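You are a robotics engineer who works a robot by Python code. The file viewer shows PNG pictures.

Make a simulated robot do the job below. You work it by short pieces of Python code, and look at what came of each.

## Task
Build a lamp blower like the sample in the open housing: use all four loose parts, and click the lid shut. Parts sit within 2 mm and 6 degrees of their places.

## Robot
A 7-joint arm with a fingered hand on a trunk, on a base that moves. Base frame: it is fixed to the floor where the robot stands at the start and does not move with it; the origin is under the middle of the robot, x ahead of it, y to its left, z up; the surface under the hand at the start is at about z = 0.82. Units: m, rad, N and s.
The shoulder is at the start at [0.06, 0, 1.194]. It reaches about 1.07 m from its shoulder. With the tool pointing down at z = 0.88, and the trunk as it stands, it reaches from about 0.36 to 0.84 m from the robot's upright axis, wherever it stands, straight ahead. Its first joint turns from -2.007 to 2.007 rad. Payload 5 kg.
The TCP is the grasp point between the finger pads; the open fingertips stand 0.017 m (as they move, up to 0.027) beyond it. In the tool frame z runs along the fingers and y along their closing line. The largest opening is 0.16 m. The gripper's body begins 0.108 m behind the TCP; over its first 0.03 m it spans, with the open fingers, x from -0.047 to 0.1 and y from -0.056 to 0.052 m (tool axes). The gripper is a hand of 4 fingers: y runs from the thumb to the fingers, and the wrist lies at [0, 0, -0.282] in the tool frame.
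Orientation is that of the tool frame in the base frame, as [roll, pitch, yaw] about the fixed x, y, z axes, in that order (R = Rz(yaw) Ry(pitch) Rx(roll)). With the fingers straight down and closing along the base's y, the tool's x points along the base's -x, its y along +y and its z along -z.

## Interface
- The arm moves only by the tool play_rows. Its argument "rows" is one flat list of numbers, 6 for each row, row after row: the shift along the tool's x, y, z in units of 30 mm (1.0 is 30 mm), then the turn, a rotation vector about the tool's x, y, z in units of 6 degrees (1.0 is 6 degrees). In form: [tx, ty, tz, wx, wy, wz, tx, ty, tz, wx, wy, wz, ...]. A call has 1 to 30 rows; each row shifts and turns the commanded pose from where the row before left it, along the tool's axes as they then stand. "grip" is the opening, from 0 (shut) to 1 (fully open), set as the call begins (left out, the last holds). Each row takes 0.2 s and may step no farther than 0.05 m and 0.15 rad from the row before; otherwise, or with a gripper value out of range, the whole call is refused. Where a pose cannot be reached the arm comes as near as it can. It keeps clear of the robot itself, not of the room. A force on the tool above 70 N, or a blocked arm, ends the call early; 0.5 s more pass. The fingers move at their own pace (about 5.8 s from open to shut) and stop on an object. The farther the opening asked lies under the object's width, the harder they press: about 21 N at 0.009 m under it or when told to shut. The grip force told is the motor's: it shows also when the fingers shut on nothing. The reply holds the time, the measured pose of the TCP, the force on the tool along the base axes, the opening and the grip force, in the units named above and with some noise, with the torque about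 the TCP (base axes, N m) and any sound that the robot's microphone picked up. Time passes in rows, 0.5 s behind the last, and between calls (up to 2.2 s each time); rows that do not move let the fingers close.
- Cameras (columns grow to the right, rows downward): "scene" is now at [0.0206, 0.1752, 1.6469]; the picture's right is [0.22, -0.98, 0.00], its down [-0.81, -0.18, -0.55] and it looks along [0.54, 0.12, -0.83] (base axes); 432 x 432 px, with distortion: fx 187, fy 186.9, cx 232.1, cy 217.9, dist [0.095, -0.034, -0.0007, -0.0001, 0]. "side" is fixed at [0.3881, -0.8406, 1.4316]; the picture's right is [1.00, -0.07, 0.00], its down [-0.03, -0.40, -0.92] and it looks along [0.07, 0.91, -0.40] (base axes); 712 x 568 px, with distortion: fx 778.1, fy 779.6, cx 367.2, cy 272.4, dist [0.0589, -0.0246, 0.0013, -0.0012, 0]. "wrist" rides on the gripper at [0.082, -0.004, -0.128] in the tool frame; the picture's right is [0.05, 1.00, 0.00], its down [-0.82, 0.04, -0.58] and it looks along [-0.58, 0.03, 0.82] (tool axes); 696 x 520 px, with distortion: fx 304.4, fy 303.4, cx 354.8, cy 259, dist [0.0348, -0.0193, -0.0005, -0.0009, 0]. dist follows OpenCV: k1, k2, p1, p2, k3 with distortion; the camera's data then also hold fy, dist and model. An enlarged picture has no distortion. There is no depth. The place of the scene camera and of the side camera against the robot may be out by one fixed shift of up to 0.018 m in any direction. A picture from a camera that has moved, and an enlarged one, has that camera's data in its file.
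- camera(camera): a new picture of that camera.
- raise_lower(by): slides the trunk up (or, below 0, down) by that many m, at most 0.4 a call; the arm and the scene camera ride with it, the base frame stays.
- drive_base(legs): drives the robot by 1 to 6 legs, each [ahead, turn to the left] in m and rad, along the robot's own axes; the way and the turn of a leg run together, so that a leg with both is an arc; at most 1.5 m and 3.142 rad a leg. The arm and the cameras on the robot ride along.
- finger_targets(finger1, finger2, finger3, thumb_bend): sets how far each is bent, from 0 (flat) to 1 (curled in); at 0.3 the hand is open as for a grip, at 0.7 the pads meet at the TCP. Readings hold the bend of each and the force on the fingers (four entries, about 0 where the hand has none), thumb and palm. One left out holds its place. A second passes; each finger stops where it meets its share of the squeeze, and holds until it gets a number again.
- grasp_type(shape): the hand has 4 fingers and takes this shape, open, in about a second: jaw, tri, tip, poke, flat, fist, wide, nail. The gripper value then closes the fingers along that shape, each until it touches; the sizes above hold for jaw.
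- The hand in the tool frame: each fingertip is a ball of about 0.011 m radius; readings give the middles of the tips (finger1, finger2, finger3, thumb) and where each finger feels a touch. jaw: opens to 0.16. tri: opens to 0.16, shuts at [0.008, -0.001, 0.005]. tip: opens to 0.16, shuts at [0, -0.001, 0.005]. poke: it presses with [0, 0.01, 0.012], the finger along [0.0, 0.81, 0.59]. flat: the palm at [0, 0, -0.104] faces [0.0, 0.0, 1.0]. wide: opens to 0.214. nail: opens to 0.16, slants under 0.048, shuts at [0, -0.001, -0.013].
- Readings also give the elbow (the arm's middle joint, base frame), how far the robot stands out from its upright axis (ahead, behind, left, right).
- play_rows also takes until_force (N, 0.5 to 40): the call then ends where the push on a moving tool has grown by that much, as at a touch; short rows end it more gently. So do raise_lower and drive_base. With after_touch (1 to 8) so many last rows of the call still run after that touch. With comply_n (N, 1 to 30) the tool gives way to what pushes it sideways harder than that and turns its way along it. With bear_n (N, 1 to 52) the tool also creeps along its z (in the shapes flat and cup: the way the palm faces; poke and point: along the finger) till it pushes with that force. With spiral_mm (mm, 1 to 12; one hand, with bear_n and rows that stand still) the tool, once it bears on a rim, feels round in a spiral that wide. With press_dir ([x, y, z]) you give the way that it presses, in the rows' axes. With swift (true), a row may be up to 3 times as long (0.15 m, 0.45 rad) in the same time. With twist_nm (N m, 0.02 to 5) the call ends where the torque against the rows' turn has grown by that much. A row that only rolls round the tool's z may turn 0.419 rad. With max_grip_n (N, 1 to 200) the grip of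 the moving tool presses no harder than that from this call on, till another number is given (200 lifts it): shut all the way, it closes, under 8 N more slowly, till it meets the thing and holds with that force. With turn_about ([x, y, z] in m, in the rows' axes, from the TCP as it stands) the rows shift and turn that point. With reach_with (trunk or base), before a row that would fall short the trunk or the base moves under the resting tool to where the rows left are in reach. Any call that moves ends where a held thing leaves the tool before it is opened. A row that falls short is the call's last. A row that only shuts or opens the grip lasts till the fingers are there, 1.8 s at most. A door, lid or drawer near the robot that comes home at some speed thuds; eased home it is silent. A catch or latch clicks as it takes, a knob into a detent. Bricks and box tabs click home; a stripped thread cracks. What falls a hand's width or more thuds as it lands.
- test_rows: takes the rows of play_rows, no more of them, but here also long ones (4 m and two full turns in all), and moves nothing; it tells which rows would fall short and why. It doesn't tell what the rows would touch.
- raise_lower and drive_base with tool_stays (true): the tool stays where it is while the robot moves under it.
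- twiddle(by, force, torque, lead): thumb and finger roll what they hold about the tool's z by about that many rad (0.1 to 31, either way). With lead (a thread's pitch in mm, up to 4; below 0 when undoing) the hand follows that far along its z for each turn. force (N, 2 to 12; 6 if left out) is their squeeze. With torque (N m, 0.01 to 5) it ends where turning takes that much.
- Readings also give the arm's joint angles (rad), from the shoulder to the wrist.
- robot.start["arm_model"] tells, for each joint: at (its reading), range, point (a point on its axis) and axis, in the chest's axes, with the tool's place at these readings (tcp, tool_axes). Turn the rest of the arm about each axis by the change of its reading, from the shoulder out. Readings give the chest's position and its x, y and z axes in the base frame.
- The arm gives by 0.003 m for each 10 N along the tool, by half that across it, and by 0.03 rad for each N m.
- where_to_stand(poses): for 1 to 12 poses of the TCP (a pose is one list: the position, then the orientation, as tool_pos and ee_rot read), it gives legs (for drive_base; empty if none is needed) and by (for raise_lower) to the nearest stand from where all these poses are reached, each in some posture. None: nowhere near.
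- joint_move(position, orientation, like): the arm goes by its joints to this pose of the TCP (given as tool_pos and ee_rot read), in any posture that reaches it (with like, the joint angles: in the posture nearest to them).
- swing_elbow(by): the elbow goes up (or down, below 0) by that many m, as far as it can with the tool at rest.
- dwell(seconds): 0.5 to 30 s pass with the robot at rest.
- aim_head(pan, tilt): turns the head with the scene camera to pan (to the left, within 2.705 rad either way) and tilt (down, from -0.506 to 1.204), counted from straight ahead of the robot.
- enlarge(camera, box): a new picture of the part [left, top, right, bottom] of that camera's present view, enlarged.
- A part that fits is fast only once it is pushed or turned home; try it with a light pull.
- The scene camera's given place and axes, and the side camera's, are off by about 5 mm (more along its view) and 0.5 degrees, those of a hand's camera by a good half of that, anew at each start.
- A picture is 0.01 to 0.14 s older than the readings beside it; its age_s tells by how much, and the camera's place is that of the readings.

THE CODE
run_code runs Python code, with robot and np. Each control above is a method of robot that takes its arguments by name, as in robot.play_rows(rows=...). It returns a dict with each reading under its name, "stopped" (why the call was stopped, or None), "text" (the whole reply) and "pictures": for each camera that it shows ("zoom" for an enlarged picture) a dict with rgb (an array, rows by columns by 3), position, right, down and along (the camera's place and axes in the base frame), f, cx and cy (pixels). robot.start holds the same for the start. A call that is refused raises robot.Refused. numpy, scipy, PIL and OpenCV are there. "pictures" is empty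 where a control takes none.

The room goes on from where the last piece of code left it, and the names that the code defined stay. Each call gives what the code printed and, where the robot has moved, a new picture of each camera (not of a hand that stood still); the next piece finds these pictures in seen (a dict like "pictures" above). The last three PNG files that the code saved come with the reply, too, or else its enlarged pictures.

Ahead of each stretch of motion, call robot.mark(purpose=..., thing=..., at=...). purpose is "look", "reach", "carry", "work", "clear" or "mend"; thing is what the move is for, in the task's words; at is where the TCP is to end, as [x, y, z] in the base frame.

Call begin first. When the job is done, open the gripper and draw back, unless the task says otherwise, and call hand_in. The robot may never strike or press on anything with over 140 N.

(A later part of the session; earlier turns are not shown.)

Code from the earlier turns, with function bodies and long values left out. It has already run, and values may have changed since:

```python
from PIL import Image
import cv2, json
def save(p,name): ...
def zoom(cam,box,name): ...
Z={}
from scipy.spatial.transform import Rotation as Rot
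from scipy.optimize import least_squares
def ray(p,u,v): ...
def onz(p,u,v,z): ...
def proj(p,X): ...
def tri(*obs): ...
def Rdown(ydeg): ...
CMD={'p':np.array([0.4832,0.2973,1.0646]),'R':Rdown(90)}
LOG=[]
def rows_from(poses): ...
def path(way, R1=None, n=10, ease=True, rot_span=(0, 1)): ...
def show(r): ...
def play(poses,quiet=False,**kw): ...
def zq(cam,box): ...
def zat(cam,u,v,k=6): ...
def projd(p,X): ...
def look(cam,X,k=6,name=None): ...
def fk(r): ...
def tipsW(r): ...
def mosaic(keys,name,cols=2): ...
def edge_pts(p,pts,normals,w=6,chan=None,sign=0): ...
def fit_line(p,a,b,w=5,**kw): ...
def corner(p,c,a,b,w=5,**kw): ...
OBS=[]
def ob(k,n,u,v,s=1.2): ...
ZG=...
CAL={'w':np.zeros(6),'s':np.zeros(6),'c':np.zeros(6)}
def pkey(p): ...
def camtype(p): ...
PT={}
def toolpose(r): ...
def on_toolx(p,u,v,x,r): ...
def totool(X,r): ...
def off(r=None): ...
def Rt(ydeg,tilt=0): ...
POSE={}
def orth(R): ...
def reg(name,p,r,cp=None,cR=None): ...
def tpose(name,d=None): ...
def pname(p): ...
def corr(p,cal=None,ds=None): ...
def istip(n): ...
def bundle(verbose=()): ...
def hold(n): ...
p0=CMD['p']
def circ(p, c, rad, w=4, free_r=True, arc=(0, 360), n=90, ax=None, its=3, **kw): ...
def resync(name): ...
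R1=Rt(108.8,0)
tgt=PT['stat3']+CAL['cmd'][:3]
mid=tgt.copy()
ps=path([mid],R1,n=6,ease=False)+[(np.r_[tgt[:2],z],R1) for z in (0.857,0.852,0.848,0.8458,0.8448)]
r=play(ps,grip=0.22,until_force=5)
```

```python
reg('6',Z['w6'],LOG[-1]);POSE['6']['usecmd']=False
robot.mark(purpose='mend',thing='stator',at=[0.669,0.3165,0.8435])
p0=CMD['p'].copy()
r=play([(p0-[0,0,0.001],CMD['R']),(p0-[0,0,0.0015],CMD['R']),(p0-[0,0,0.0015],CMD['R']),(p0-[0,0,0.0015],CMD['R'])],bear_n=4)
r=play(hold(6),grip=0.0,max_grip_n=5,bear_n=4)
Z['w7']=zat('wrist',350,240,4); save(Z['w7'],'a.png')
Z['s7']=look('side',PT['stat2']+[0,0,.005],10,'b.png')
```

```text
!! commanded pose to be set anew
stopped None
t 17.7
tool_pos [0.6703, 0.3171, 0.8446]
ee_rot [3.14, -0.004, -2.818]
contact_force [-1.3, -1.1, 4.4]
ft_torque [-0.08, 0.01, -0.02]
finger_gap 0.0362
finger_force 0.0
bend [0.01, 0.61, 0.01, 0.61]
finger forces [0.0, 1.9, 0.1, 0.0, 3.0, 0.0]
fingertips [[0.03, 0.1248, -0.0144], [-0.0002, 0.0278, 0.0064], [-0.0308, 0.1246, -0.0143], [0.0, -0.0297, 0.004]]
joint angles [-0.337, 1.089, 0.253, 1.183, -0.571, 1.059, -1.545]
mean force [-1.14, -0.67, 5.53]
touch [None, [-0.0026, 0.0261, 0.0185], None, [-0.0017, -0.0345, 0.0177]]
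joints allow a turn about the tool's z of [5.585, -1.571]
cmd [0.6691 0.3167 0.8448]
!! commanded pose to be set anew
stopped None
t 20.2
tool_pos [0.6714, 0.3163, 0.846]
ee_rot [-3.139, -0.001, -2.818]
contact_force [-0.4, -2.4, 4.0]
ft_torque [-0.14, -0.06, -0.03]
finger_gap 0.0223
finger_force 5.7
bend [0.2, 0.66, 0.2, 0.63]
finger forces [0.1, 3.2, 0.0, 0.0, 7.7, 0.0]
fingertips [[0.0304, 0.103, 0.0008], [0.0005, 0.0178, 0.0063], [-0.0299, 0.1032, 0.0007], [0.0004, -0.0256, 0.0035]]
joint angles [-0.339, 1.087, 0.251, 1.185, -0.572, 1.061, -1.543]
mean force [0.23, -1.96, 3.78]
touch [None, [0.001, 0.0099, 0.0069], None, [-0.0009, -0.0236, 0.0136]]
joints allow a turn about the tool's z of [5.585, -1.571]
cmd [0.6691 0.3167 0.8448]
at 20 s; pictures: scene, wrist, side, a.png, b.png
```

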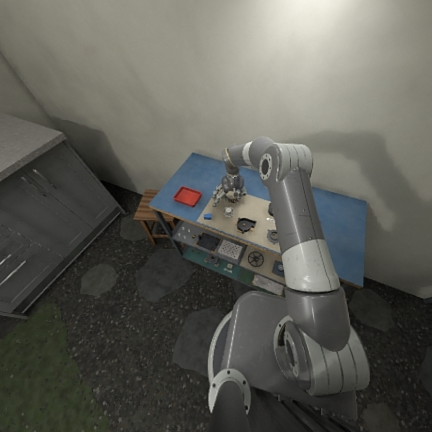

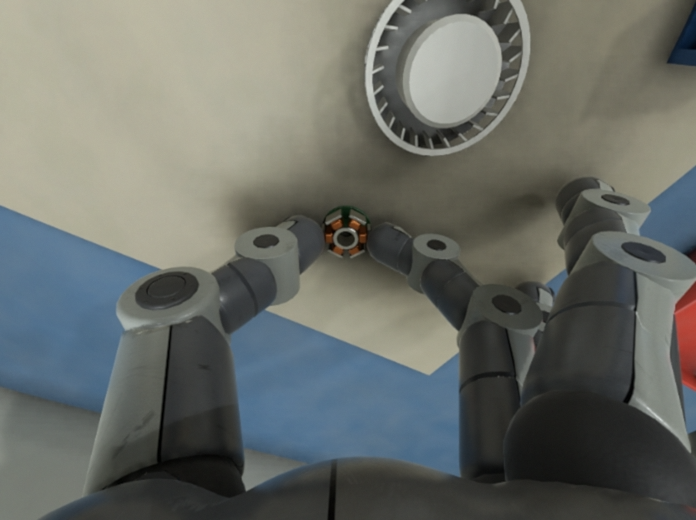

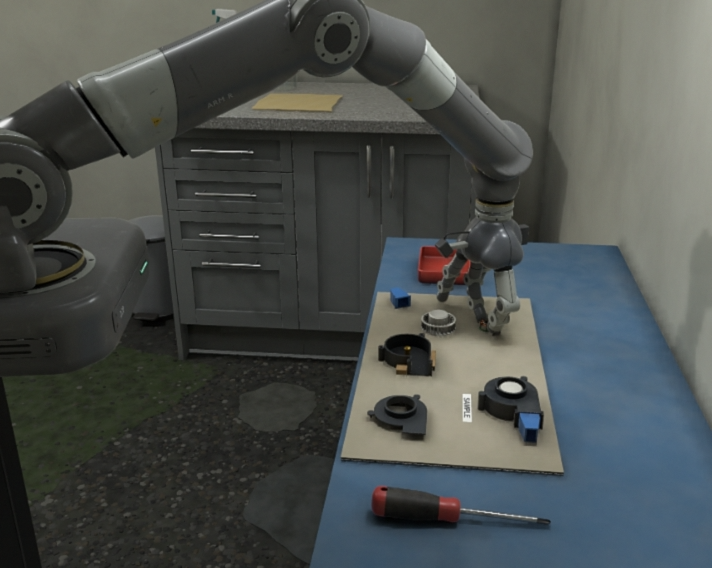

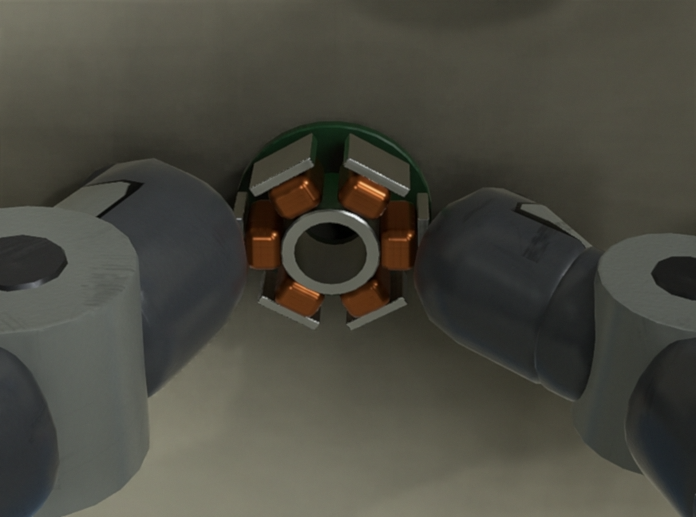

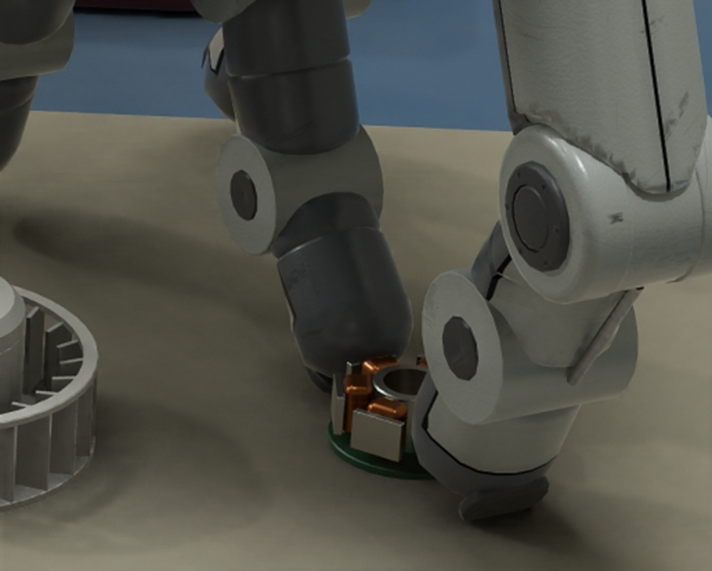

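```python
reg('7',Z['w7'],LOG[-1]);POSE['7']['usecmd']=False
def avgpose(name):
    P=POSE[name]; t=(P['read'][0]+P['cam'][0]-CAL['cam'][:3])/2; R=orth(P['read'][1]+P['cam'][1]); 
    P['d']=np.r_[t-P['read'][0],Rot.from_matrix(R@P['read'][1].T).as_rotvec()]; return t,R
print(avgpose('6'),avgpose('7')); t,R=tpose('7'); CMD['p']=t+CAL['cmd'][:3]-[0,0,0.001]
robot.mark(purpose='carry',thing='stator',at=[0.525,0.222,0.876])
p0=CMD['p'].copy()
r=play([(p0+[0,0,z],CMD['R']) for z in (0.002,0.006,0.011,0.014)])
Z['w8']=zat('wrist',350,240,4); save(Z['w8'],'a.png'); reg('8',Z['w8'],r);POSE['8']['usecmd']=False
Z['s8']=look('side',PT['stat2']+[0,0,.015],10,'b.png')
```

```text
(array([0.6687, 0.3167, 0.8456]), array([[-0.9463, -0.3232, -0.0065],
       [-0.3233,  0.9463,  0.0029],
       [ 0.0052,  0.0048, -1.    ]])) (array([0.6709, 0.3162, 0.8446]), array([[-0.948 , -0.3183, -0.0015],
       [-0.3183,  0.948 , -0.0022],
       [ 0.0021, -0.0016, -1.    ]]))
stopped None
t 21.5
tool_pos [0.6705, 0.3157, 0.857]
ee_rot [3.141, -0.004, -2.813]
contact_force [-0.2, -0.3, 0.3]
ft_torque [0.03, 0.0, 0.03]
finger_gap 0.0219
finger_force 5.3
bend [0.22, 0.66, 0.22, 0.64]
finger forces [0.1, 4.1, 0.0, 0.0, 3.9, 0.0]
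fingertips [[0.0297, 0.1002, 0.0017], [0.0005, 0.0178, 0.0063], [-0.0298, 0.0998, 0.0018], [0.0004, -0.0256, 0.0035]]
joint angles [-0.335, 1.065, 0.257, 1.194, -0.572, 1.075, -1.555]
touch [None, [0.0016, 0.01, 0.0078], None, [-0.0002, -0.0164, 0.0083]]
joints allow a turn about the tool's z of [5.585, -1.571]
cmd [0.671  0.3168 0.8574]
at 21 s; pictures: scene, wrist, side, a.png, b.png
```

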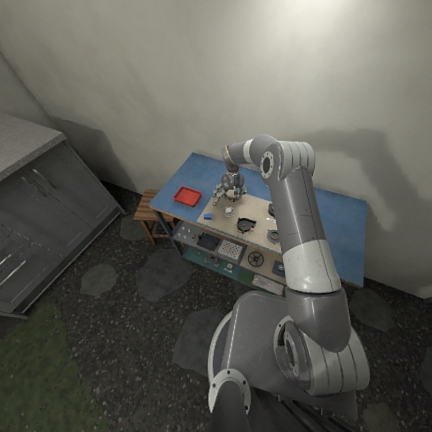

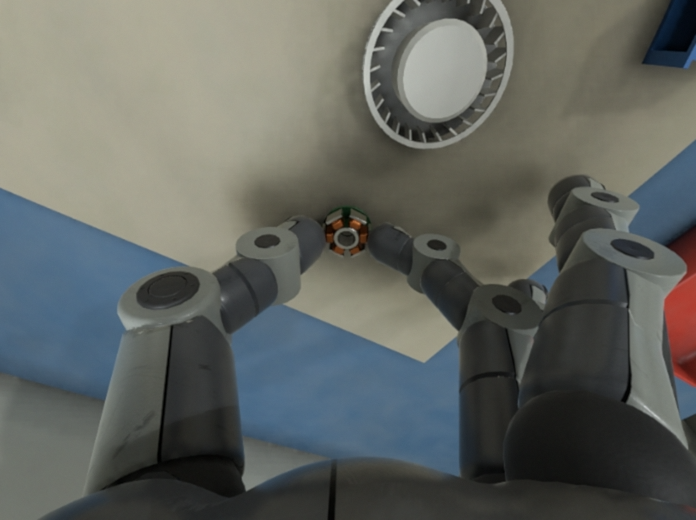

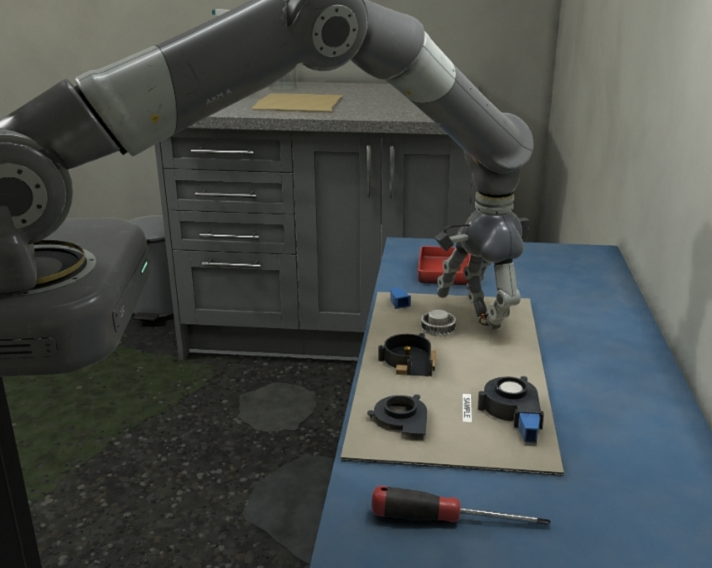

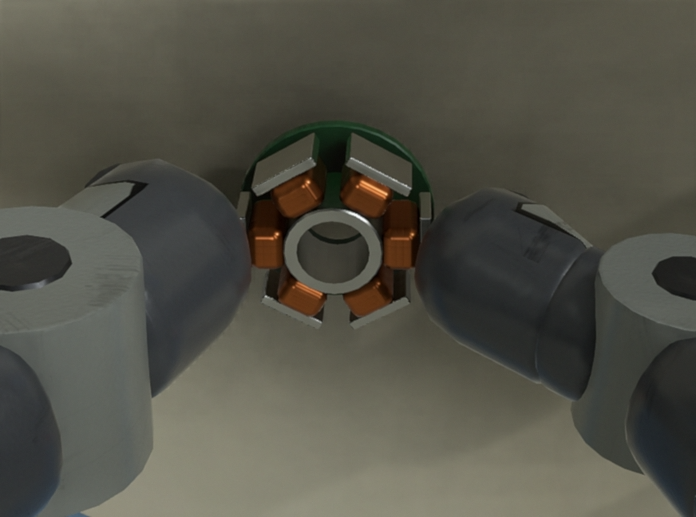

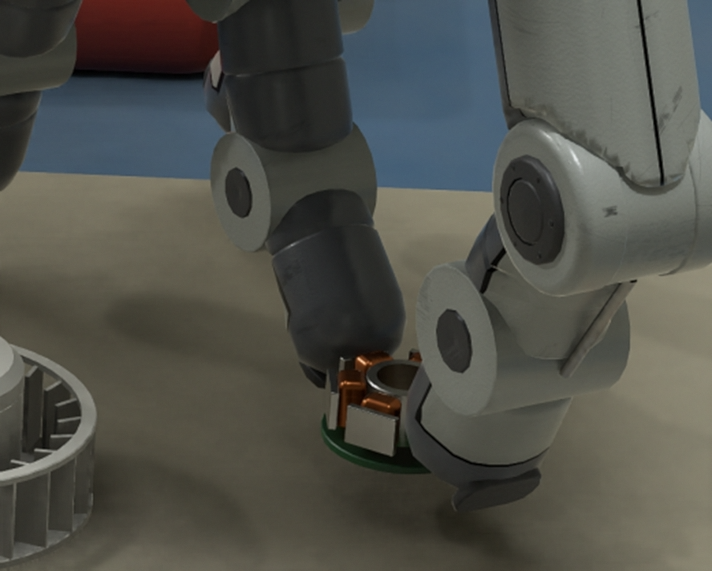

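```python
def arc(r,z,a0=0,a1=360,n=40,c=(0,0)):
    a=np.radians(np.linspace(a0,a1,n)); P=np.stack([c[0]+r*np.cos(a),c[1]+r*np.sin(a),z+0*a],1)/1000; T=np.stack([-np.sin(a),np.cos(a),0*a],1); return P,T
def seg(a,b,n=12,m=0.1):
    a,b=np.array(a,float)/1000,np.array(b,float)/1000; P=a+(b-a)*np.linspace(m,1-m,n)[:,None]; return P,np.tile((b-a)/np.linalg.norm(b-a),(n,1))
def fitpose(views,t,R,ws=(6,4,3,2,2),prior=None,draw=None,zoomf=2,gain=1):
    # views: list of (picture, corrected camera, [curves]); returns object pose in base frame
    t=np.array(t,float);R=R.copy();t0,R0=t.copy(),R.copy()
    prior=np.array([.01,.01,.01,.2,.2,.2] if prior is None else prior)
    for w in ws:
        D=[]
        for p,q,cur in views:
            P=np.vstack([c[0] for c in cur]);T=np.vstack([c[1] for c in cur])
            uv=proj(q,t+P@R.T); d=proj(q,t+(P+1e-4*T)@R.T)-uv; N=np.stack([-d[:,1],d[:,0]],1);N/=np.linalg.norm(N,axis=1)[:,None]
            h,wd=np.asarray(p['rgb']).shape[:2]; ins=(uv[:,0]>4)&(uv[:,0]<wd-4)&(uv[:,1]>4)&(uv[:,1]<h-4)
            if ins.sum()==0: continue
            P,uv,N=P[ins],uv[ins],N[ins]
            E,s=edge_pts(p,uv,N,w); ok=(s>1.5)&(np.abs(((E-uv)*N).sum(1))<w-0.1); D.append((q,P[ok],E[ok],N[ok]))
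        def res(x):
            Q=Rot.from_rotvec(x[3:]).as_matrix()@R
            return np.concatenate([((proj(q,t+x[:3]+P@Q.T)-E)*N).sum(1) for q,P,E,N in D])
        def full(x):
            e=res(x); e=np.sign(e)*np.sqrt(np.log1p(e**2))
            return np.r_[e,5*np.r_[t+x[:3]-t0,Rot.from_matrix(Rot.from_rotvec(x[3:]).as_matrix()@R@R0.T).as_rotvec()]/prior]
        f=least_squares(full,np.zeros(6),x_scale=[1e-3]*3+[1e-2]*3); e=res(f.x)
        t=t+f.x[:3];R=Rot.from_rotvec(f.x[3:]).as_matrix()@R
    if ws: print('n',[len(d[1]) for d in D],'median px',np.median(np.abs(e)).round(2))
    if draw:
        ims=[]
        for p,q,cur in views:
            im=np.clip(255*(np.asarray(p['rgb'])/255.)**(1/gain),0,255).astype(np.uint8); uv=proj(q,t+np.vstack([c[0] for c in cur])@R.T)
            lo=np.maximum(uv.min(0)-40,0).astype(int); hi=np.minimum(uv.max(0)+40,im.shape[1::-1]).astype(int)
            k=min(700/(hi-lo).max(),4); c=cv2.resize(im[lo[1]:hi[1],lo[0]:hi[0]],None,fx=k,fy=k,interpolation=cv2.INTER_CUBIC)
            for u in (uv-lo+.5)*k-.5: cv2.circle(c,(int(round(u[0])),int(round(u[1]))),1,(255,0,0),-1)
            M=np.zeros((704,704,3),np.uint8);M[:c.shape[0],:c.shape[1]]=c; ims.append(M)
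        if len(ims)>2:
            if len(ims)%2: ims.append(ims[0]*0)
            Image.fromarray(np.vstack([np.hstack(ims[i:i+2]) for i in range(0,len(ims),2)])).save(draw)
        else: Image.fromarray(np.hstack(ims)).save(draw)
    return t,R
def Rz(d): return Rot.from_euler('z',d,degrees=True).as_matrix()
def eul(R): return np.round(Rot.from_matrix(R).as_euler('xyz',degrees=True),2)
def V(k,cur): return (Z[k],corr(Z[k]),cur)
avgpose('8')
def pole(a,z0=2.4,z1=10.5,r=12.6,h=4.9):
    Q=Rz(a); A,B,C,D=[Q@np.array(x) for x in([r,-h,z0],[r,h,z0],[r,h,z1],[r,-h,z1])]; return [seg(A,B),seg(B,C),seg(C,D),seg(D,A)]
cw=[arc(4.69,11.2),arc(6.45,11.1),arc(13.4,0,115,245)]+pole(150)+pole(210)
cs=[arc(4.69,11.2,60,230),arc(6.45,11.1,60,230),arc(13.4,0,155,245)]+pole(210)
t,R=fitpose([V('w6',cw),V('s6',cs)],PT['stat3']-[0,0,.0112],Rz(18.8),draw='a.png');print(t,eul(R))
t,R=fitpose([V('w8',cw),V('s8',cs)],tri((corr(Z['w8']),333,251.5),(corr(Z['s8']),404,377))[0]-[0.0005,0,.0112],Rz(18.8)@Rot.from_euler('xy',[2,3],degrees=True).as_matrix(),ws=(8,6,4,3,2,2),draw='b.png');print(t,eul(R))
tt,RR=tpose('8');print(RR.T@(t-tt),RR.T@R[:,2],tt)
```

```text
n [210, 160] median px 0.5
[0.6689 0.3162 0.8259] [-1.05 -0.69 20.55]
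n [202, 160] median px 0.57
[0.6702 0.3136 0.8381] [ 2.54 -1.96 20.96]
[ 0.0005 -0.0022  0.0184] [ 0.0356 -0.0455 -0.9983] [0.67   0.3159 0.8565]
at 21 s; pictures: a.png, b.png
```

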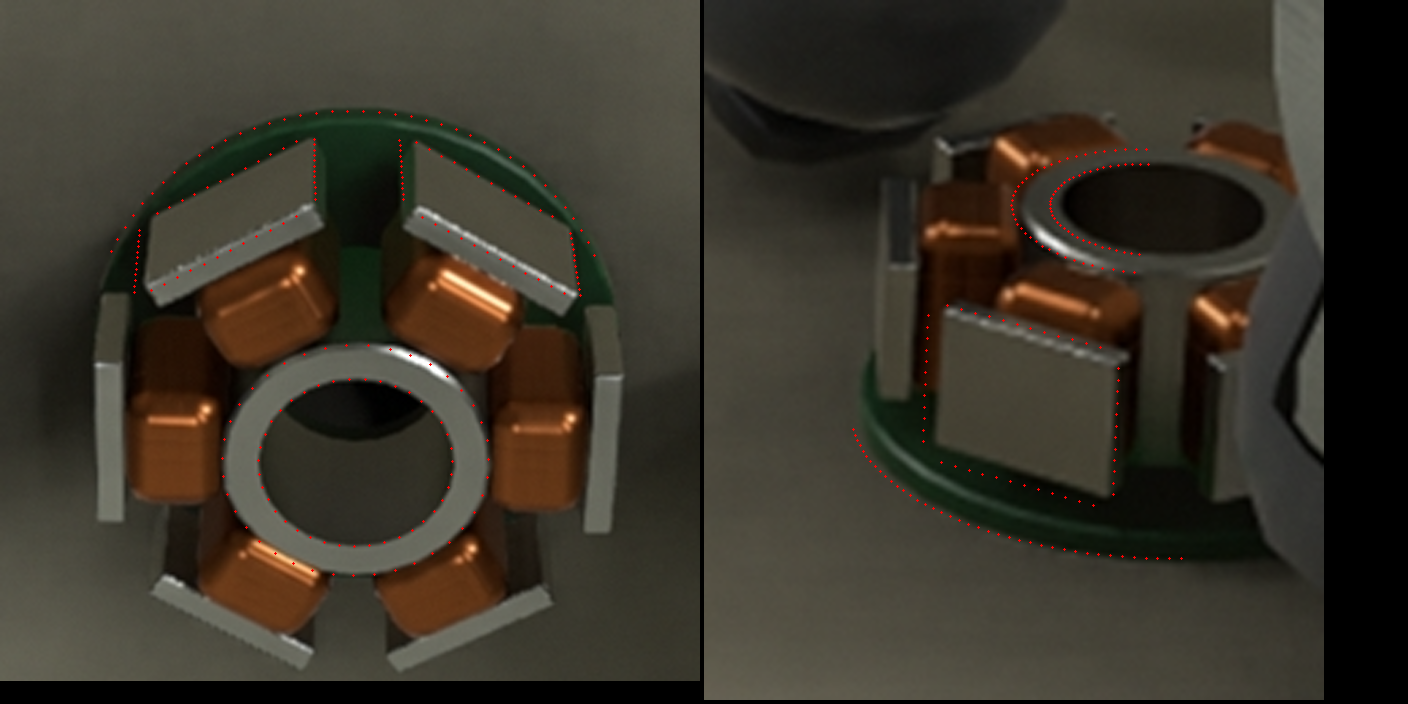

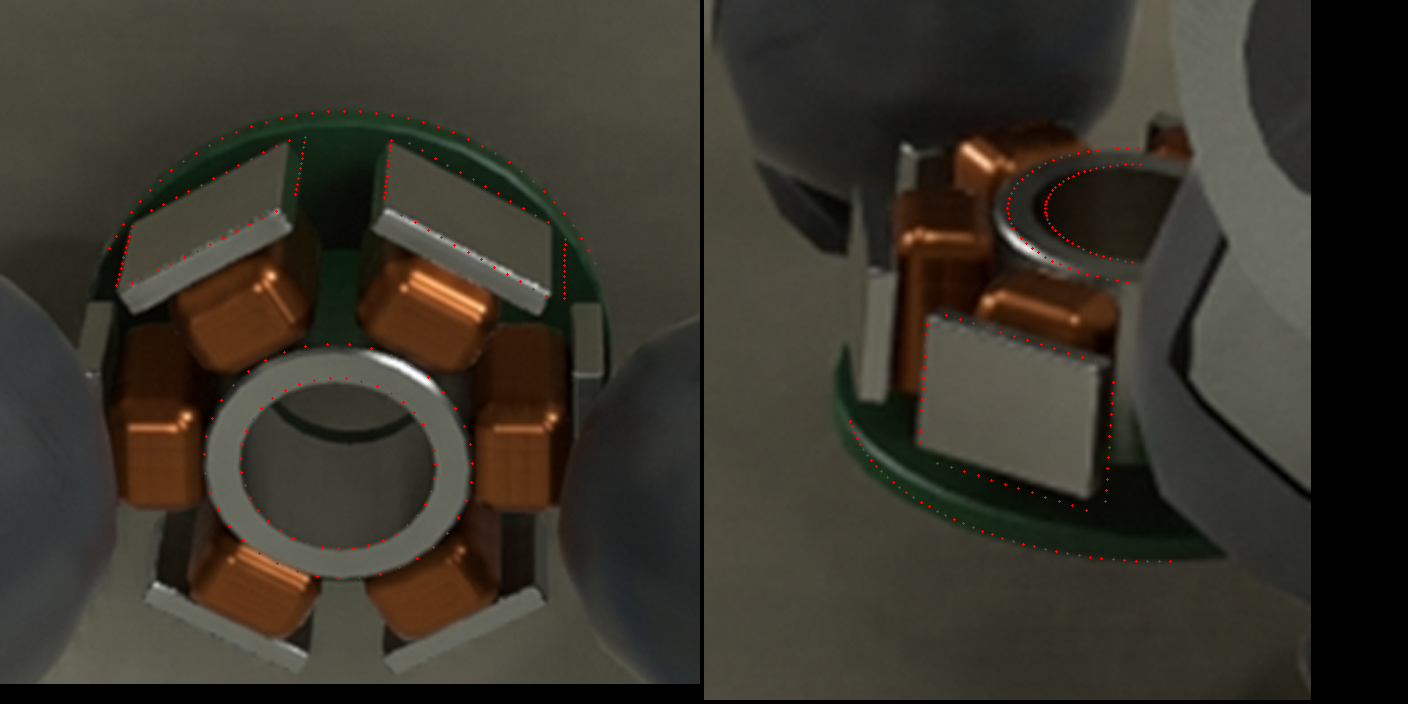

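```python
HELD=np.array([0.0003,-0.0023,0.0184])
R1=Rt(119,0)
tgt=PT['post']+[0,0,0.034]-R1@HELD+[0.0008,0.0009,0.0006]
robot.mark(purpose='carry',thing='stator',at=list(map(float,tgt)))
p0=CMD['p']
ps=path([p0+[0,0,0.04],p0+[0,0,0.07],tgt+[0,0,0.035],tgt],R1,n=16,rot_span=(0.1,0.9))
r=play(ps)
Z['w9']=zat('wrist',350,218,5); save(Z['w9'],'a.png'); reg('9',Z['w9'],r);POSE['9']['usecmd']=False; avgpose('9')
Z['s9']=look('side',PT['post']+[0,0,.018],8,'b.png')
for n in ['boss1','boss2','post','lidE1','lidE2']: Z['w9_'+n]=look('wrist',PT[n])
mosaic(['w9_boss1','w9_boss2','w9_post','w9_lidE2'],'c.png')
```

```text
stopped None
t 24.9
tool_pos [0.5238, 0.2248, 0.8968]
ee_rot [3.137, -0.009, -2.636]
contact_force [-0.2, 0.3, 0.9]
ft_torque [0.0, -0.02, -0.02]
finger_gap 0.0219
finger_force 5.2
bend [0.22, 0.66, 0.22, 0.64]
finger forces [0.1, 4.1, 0.0, 0.0, 4.0, 0.1]
fingertips [[0.0297, 0.1002, 0.0017], [0.0005, 0.0178, 0.0063], [-0.0298, 0.0998, 0.0018], [0.0004, -0.0256, 0.0035]]
joint angles [-0.185, 0.667, 0.326, 1.904, -0.525, 0.735, -1.546]
touch [None, [0.0026, 0.0102, 0.007], None, [-0.0003, -0.0168, 0.0081]]
joints allow a turn about the tool's z of [6.283, -1.745]
cmd [0.5247 0.2255 0.897 ]
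at 25 s; pictures: scene, wrist, side, a.png, b.png, c.png
```

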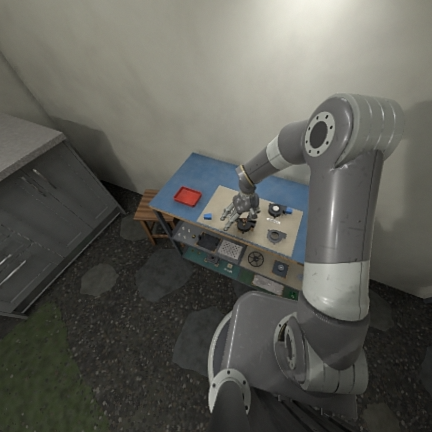

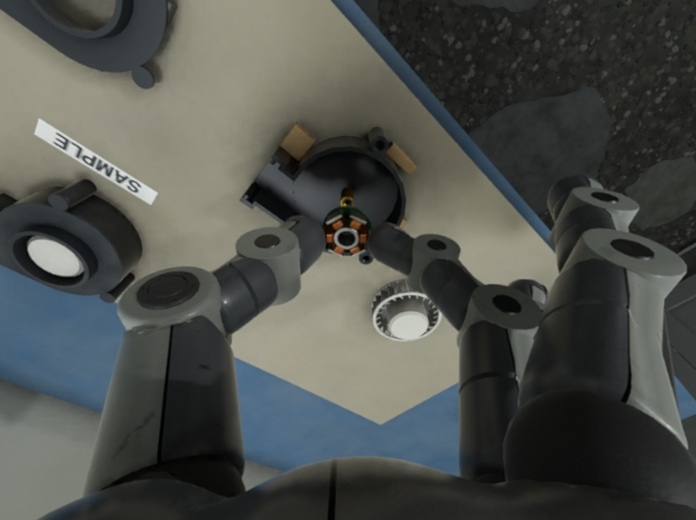

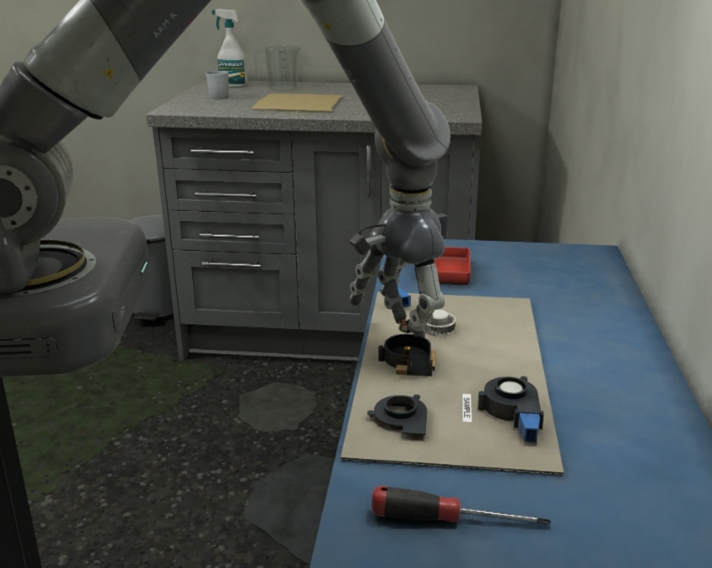

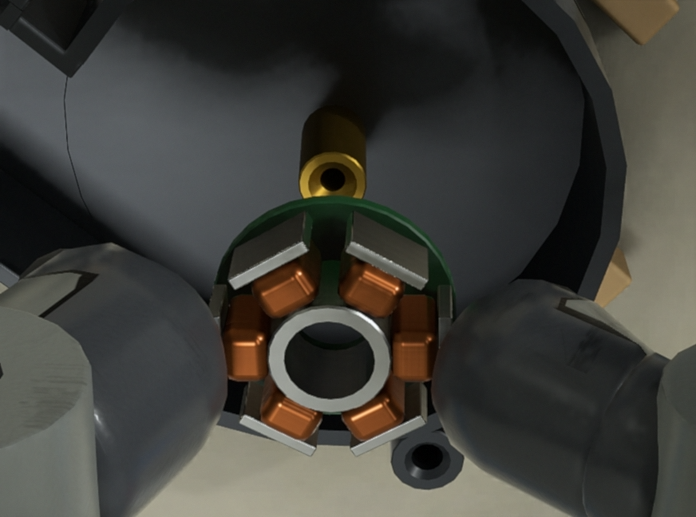

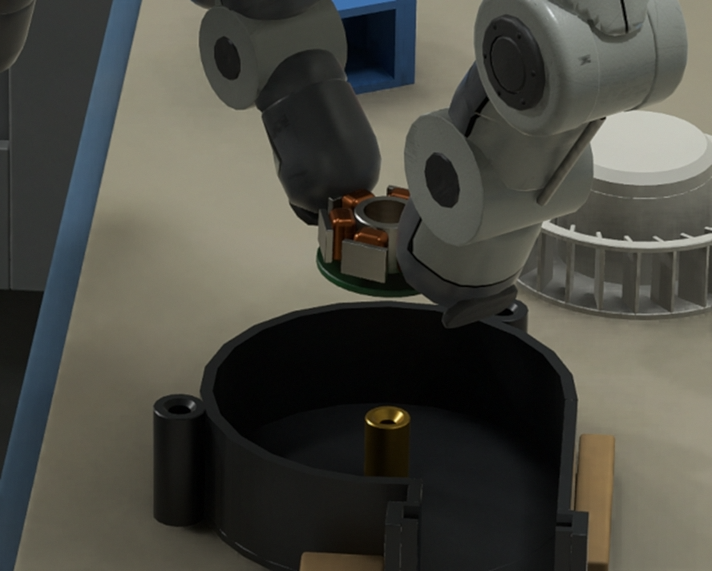

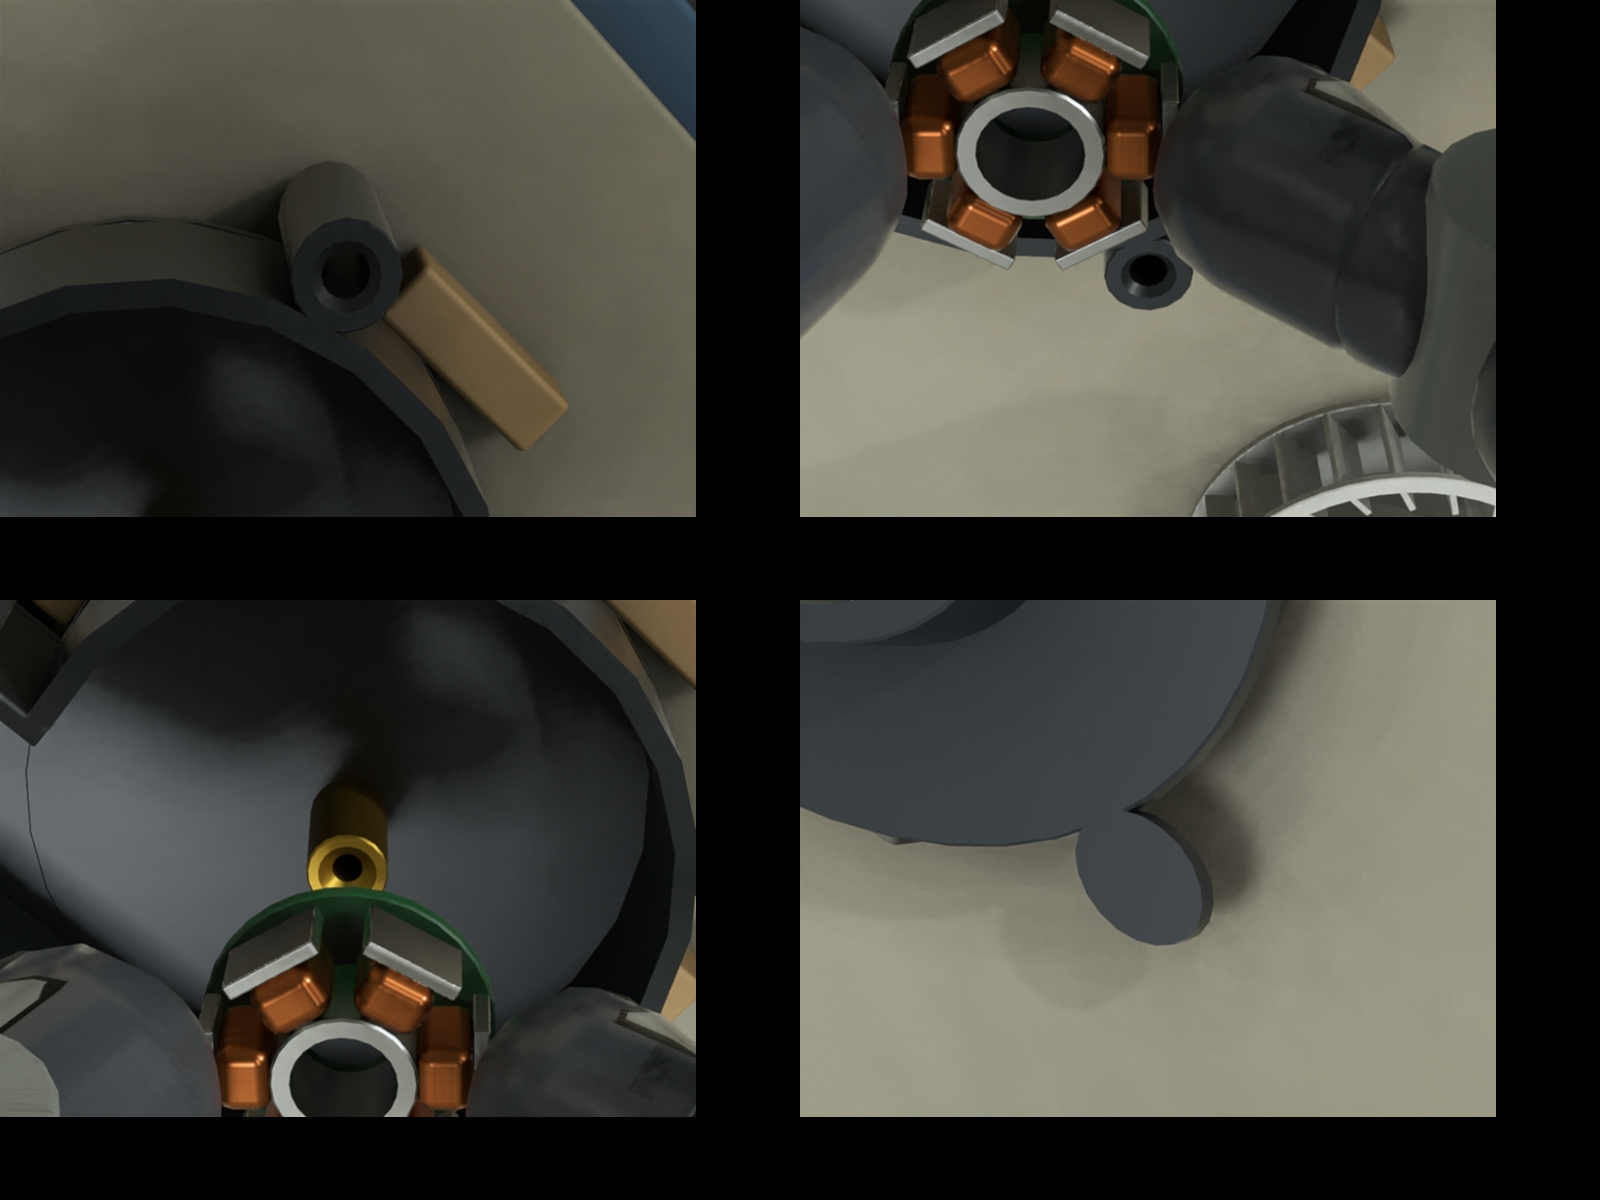

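```python
def unob(k,n): OBS[:]=[o for o in OBS if not(o[0]==k and o[1]==n)]
def cob(k,n,uv,rad,z,s=1.0,**kw):
    c=onz(corr(Z[k]),*uv,z); c,rr,e,p=circ(Z[k],c,rad,**kw); print(k,n,c,round(rr*1000,2),round(e,3),p); unob(k,n); ob(k,n,*p,s); return c
cob('w9_boss1','boss1',(346,275),0.0053,.8501,w=3)
cob('w9_boss2','boss2',(349,274.5),0.0053,.8501,w=3,arc=(-70,130))
cob('w9_post','post',(347.5,272),0.0043,.844,w=3,arc=(90,330))
cob('w9_lidE2','lidE2',(339,278),0.0053,.8362,w=3,arc=(-90,130))
cob('w_house','boss1',(322,91),0.0053,.8501,w=3);cob('w_house','boss2',(523,444),0.0053,.8501,w=3);cob('w_house','post',(365,301),0.0043,.844,w=3)
cob('s_house','boss1',(118,237),0.003,.8501,w=3,s=1.5);cob('s_house','boss2',(479,128),0.003,.8501,w=3,s=1.5);cob('s_house','post',(351,249),0.0042,.844,w=3,s=1.5)
unob('s_house','boss1');unob('s_house','boss2');ob('s_house','boss1',118,237);ob('s_house','boss2',479,128)
cob('w9','held9',(329.5,360),0.00469,.8893,sign=1);cob('s9','held9',(387,211),0.00469,.8893,w=3,arc=(20,290),free_r=False,sign=1,s=1.5)
Z['w9_matC']=look('wrist',PT['matC']); q=corr(Z['w9_matC']); c=proj(q,PT['matC'])
uv=corner(Z['w9_matC'],c,proj(q,PT['matC']+0.12*(PT['matB']-PT['matC'])),proj(q,PT['matC']+0.08*(PT['matD']-PT['matC'])),w=12);print(c,uv);ob('w9_matC','matC',*uv)
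unob('w4_stat','stat3')
bundle(['post','held9','boss1','boss2','lidE2'])
t,R=tpose('9');print(R.T@(PT['held9']-t),eul(R))
```

```text
w9_boss1 boss1 [0.4835 0.2189 0.8501] 5.14 0.027 [345.9805 276.3083]
w9_boss2 boss2 [0.5513 0.2541 0.8501] 5.14 0.028 [348.1535 273.586 ]
w9_post post [0.5246 0.2225 0.844 ] 4.28 0.03 [347.7339 271.6371]
w9_lidE2 lidE2 [0.5235 0.0968 0.8362] 5.18 0.021 [338.8662 278.8954]
w_house boss1 [0.4836 0.2188 0.8501] 4.96 0.042 [321.627   92.8701]
w_house boss2 [0.5515 0.2542 0.8501] 5.06 0.067 [523.9068 445.6727]
w_house post [0.5248 0.2223 0.844 ] 4.22 0.003 [364.2644 301.8187]
s_house boss1 [0.4835 0.219  0.8501] 3.17 0.084 [119.0534 236.934 ]
s_house boss2 [0.5514 0.2541 0.8501] 3.18 0.092 [478.1955 128.1757]
s_house post [0.5247 0.2223 0.844 ] 4.46 0.065 [350.385  249.8635]
w9 held9 [0.524  0.2223 0.8893] 4.69 0.03 [328.9916 360.6507]
s9 held9 [0.5238 0.2224 0.8893] 4.69 0.09 [387.1086 210.6836]
[349.381  268.2007] [350.5234 267.0054]
w [-0.06 -2.27  0.31 -2.32  3.65  3.65] sd [0.4 0.3 0.5 1.2 1.5 2. ]
s [  0.73 -10.2   -2.14   0.17  -5.77  -0.59] sd [2.6 1.3 2.5 0.9 2.1 1.2]
cmd [-0.03  0.59 -0.31  0.11  0.43  0.24] sd [0.4 0.4 0.4 0.8 0.7 0.7]
cam [-0.19  0.23 -0.18  0.08 -0.04  0.09] sd [0.3 0.3 0.3 0.6 0.6 0.6]
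rms 0.3742817113239765
post [0.5249 0.2225 0.8441] [0.4 0.5 0.4]
held9 [0.5241 0.2222 0.8896] [0.5 0.5 0.5]
boss1 [0.4837 0.2189 0.8502] [0.4 0.5 0.4]
boss2 [0.5516 0.2542 0.8502] [0.4 0.5 0.4]
lidE2 [0.5236 0.0971 0.8364] [0.5 0.6 0.3]
pose 0 [0.4833 0.2969 1.0647] ('read', array([ 0.4, -0.2, -0.1]), array([-0.2,  0.3, -0.1])) ('cmd', array([-0.1,  0.4, -0.1]), array([-0.8,  0.3,  0.5])) ('cam', array([-0.4,  0.5, -0.3]), array([ 0.7, -0.9, -0.5]))
pose 1 [0.7158 0.2722 0.8748] ('read', array([-0.4,  0.3, -0. ]), array([-0.3,  0.9,  0.6])) ('cmd', array([0.2, 0.8, 0.2]), array([ 2.3,  0.1, -0.1])) ('cam', array([ 0.6, -0.1,  0.1]), array([-0.6, -0.7, -0. ]))
pose 2 [0.7093 0.2753 0.8459] ('read', array([ 0.5, -0. , -0.6]), array([-0.5, -1.1,  0.4])) ('cmd', array([-0.1,  0.2, -0.5]), array([2.6, 2.1, 0.6])) ('cam', array([ 0.2, -0.1,  0.5]), array([-0.7,  0.1, -0.6]))
pose 3 [0.6695 0.3163 0.8621] ('read', array([-0.3, -0.7, -0.8]), array([ 0.9, -1. , -1.2])) ('cmd', array([-0.2,  0.9, -0.4]), array([-1.3,  0.3,  0.3])) ('cam', array([-0.2,  1.1, -0.2]), array([-0.2,  0.9,  1.3]))
pose 4 [0.6688 0.3167 0.8468] ('read', array([-0.6, -0.8, -0.3]), array([ 0.8, -0.1, -0.7])) ('cmd', array([ 0.1,  0.9, -1. ]), array([-1.4,  1.2,  0.8])) ('cam', array([0.1, 0.8, 0.5]), array([-0. , -0.3,  0.6]))
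pose 5 [0.6673 0.3167 0.871 ] ('read', array([-0.6,  0.7,  0. ]), array([ 0. , -0.6, -0.4])) ('cmd', array([  1.6,   0.9, -25.2]), array([-2.2,  0.8,  1.2])) ('cam', array([-0.1, -0.4, -0.5]), array([-0.1,  0.9,  0.2]))
pose 6 [0.6689 0.3168 0.8458] ('read', array([0.1, 0.5, 0.3]), array([-0.1, -0.3,  0.5])) ('cmd', array([ 0.2, -0.1, -1. ]), array([-2.8, -6.5, -1. ])) ('cam', array([-0.3, -0.3, -0.5]), array([ 0.2,  0.2, -0.4]))
pose 7 [0.6711 0.3162 0.8448] ('read', array([0.3, 0.1, 1.2]), array([-0.6, -1.4, -0.3])) ('cmd', array([-1.9,  0.5, -0. ]), array([ 2.2, -1.5,  4.2])) ('cam', array([-0.5,  0.1, -1.4]), array([0.6, 1.3, 0.4]))
pose 8 [0.6702 0.3159 0.8566] ('read', array([ 0.3, -0.2,  0.4]), array([ 0.2,  0.9, -0.1])) ('cmd', array([0.8, 0.9, 0.8]), array([ 1. , -3. , -0.6])) ('cam', array([-0.5,  0.5, -0.5]), array([-0.1, -1. ,  0.2]))
pose 9 [0.5235 0.2249 0.897 ] ('read', array([ 0.3, -0.1, -0.2]), array([-2.1,  1.4,  0.6])) ('cmd', array([1.1, 0.6, 0.1]), array([-1.7, -8.7,  1.1])) ('cam', array([-0.6,  0.4,  0.1]), array([ 1.3, -1. , -0. ]))
[ 0.0008 -0.0027  0.0073] [ 179.67   -0.39 -151.06]
at 25 s; pictures: 112_zoom.png
```

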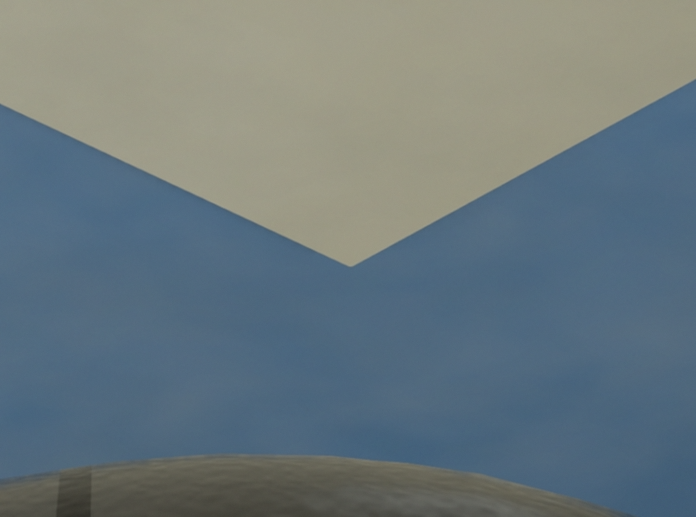

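```python
CMD['R']=Rot.from_rotvec([0.0015,0.007,0]).as_matrix()@CMD['R']
tgt=CMD['p']+[0.0011,0.0001,-0.0328]
robot.mark(purpose='carry',thing='stator',at=[0.5246,0.225,0.859])
r=play(path([tgt],n=9),until_force=4)
def snap(n,wuv=(350,232),wk=5,sX=None,sk=10,names=('a.png','b.png')):
    Z['w'+n]=zat('wrist',*wuv,wk); save(Z['w'+n],names[0]); reg(n,Z['w'+n],LOG[-1]);POSE[n]['usecmd']=False; avgpose(n)
    Z['s'+n]=look('side',PT['post']+[0,0,.008] if sX is None else sX,sk,names[1])
snap('10',(350,225),3)
for n in ['boss1','boss2','post']: Z['w10_'+n]=look('wrist',PT[n])
mosaic(['w10_boss1','w10_boss2'],'c.png')
```

```text
stopped None
t 27.2
tool_pos [0.5245, 0.2257, 0.8628]
ee_rot [3.14, 0.001, -2.635]
contact_force [-0.3, 0.0, -0.9]
ft_torque [0.0, -0.01, 0.01]
finger_gap 0.0209
finger_force 5.1
bend [0.22, 0.65, 0.22, 0.64]
finger forces [0.1, 3.6, 0.1, 0.1, 3.7, 0.1]
fingertips [[0.0297, 0.1002, 0.0017], [-0.0006, 0.0202, 0.0075], [-0.0298, 0.0998, 0.0018], [0.0003, -0.0246, 0.0041]]
joint angles [-0.206, 0.731, 0.298, 1.897, -0.539, 0.656, -1.497]
touch [None, [0.0013, 0.0109, 0.0078], None, [0.0, -0.0146, 0.0067]]
joints allow a turn about the tool's z of [6.109, -1.745]
cmd [0.5258 0.2256 0.8642]
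at 27 s; pictures: scene, wrist, side, a.png, b.png, c.png
```

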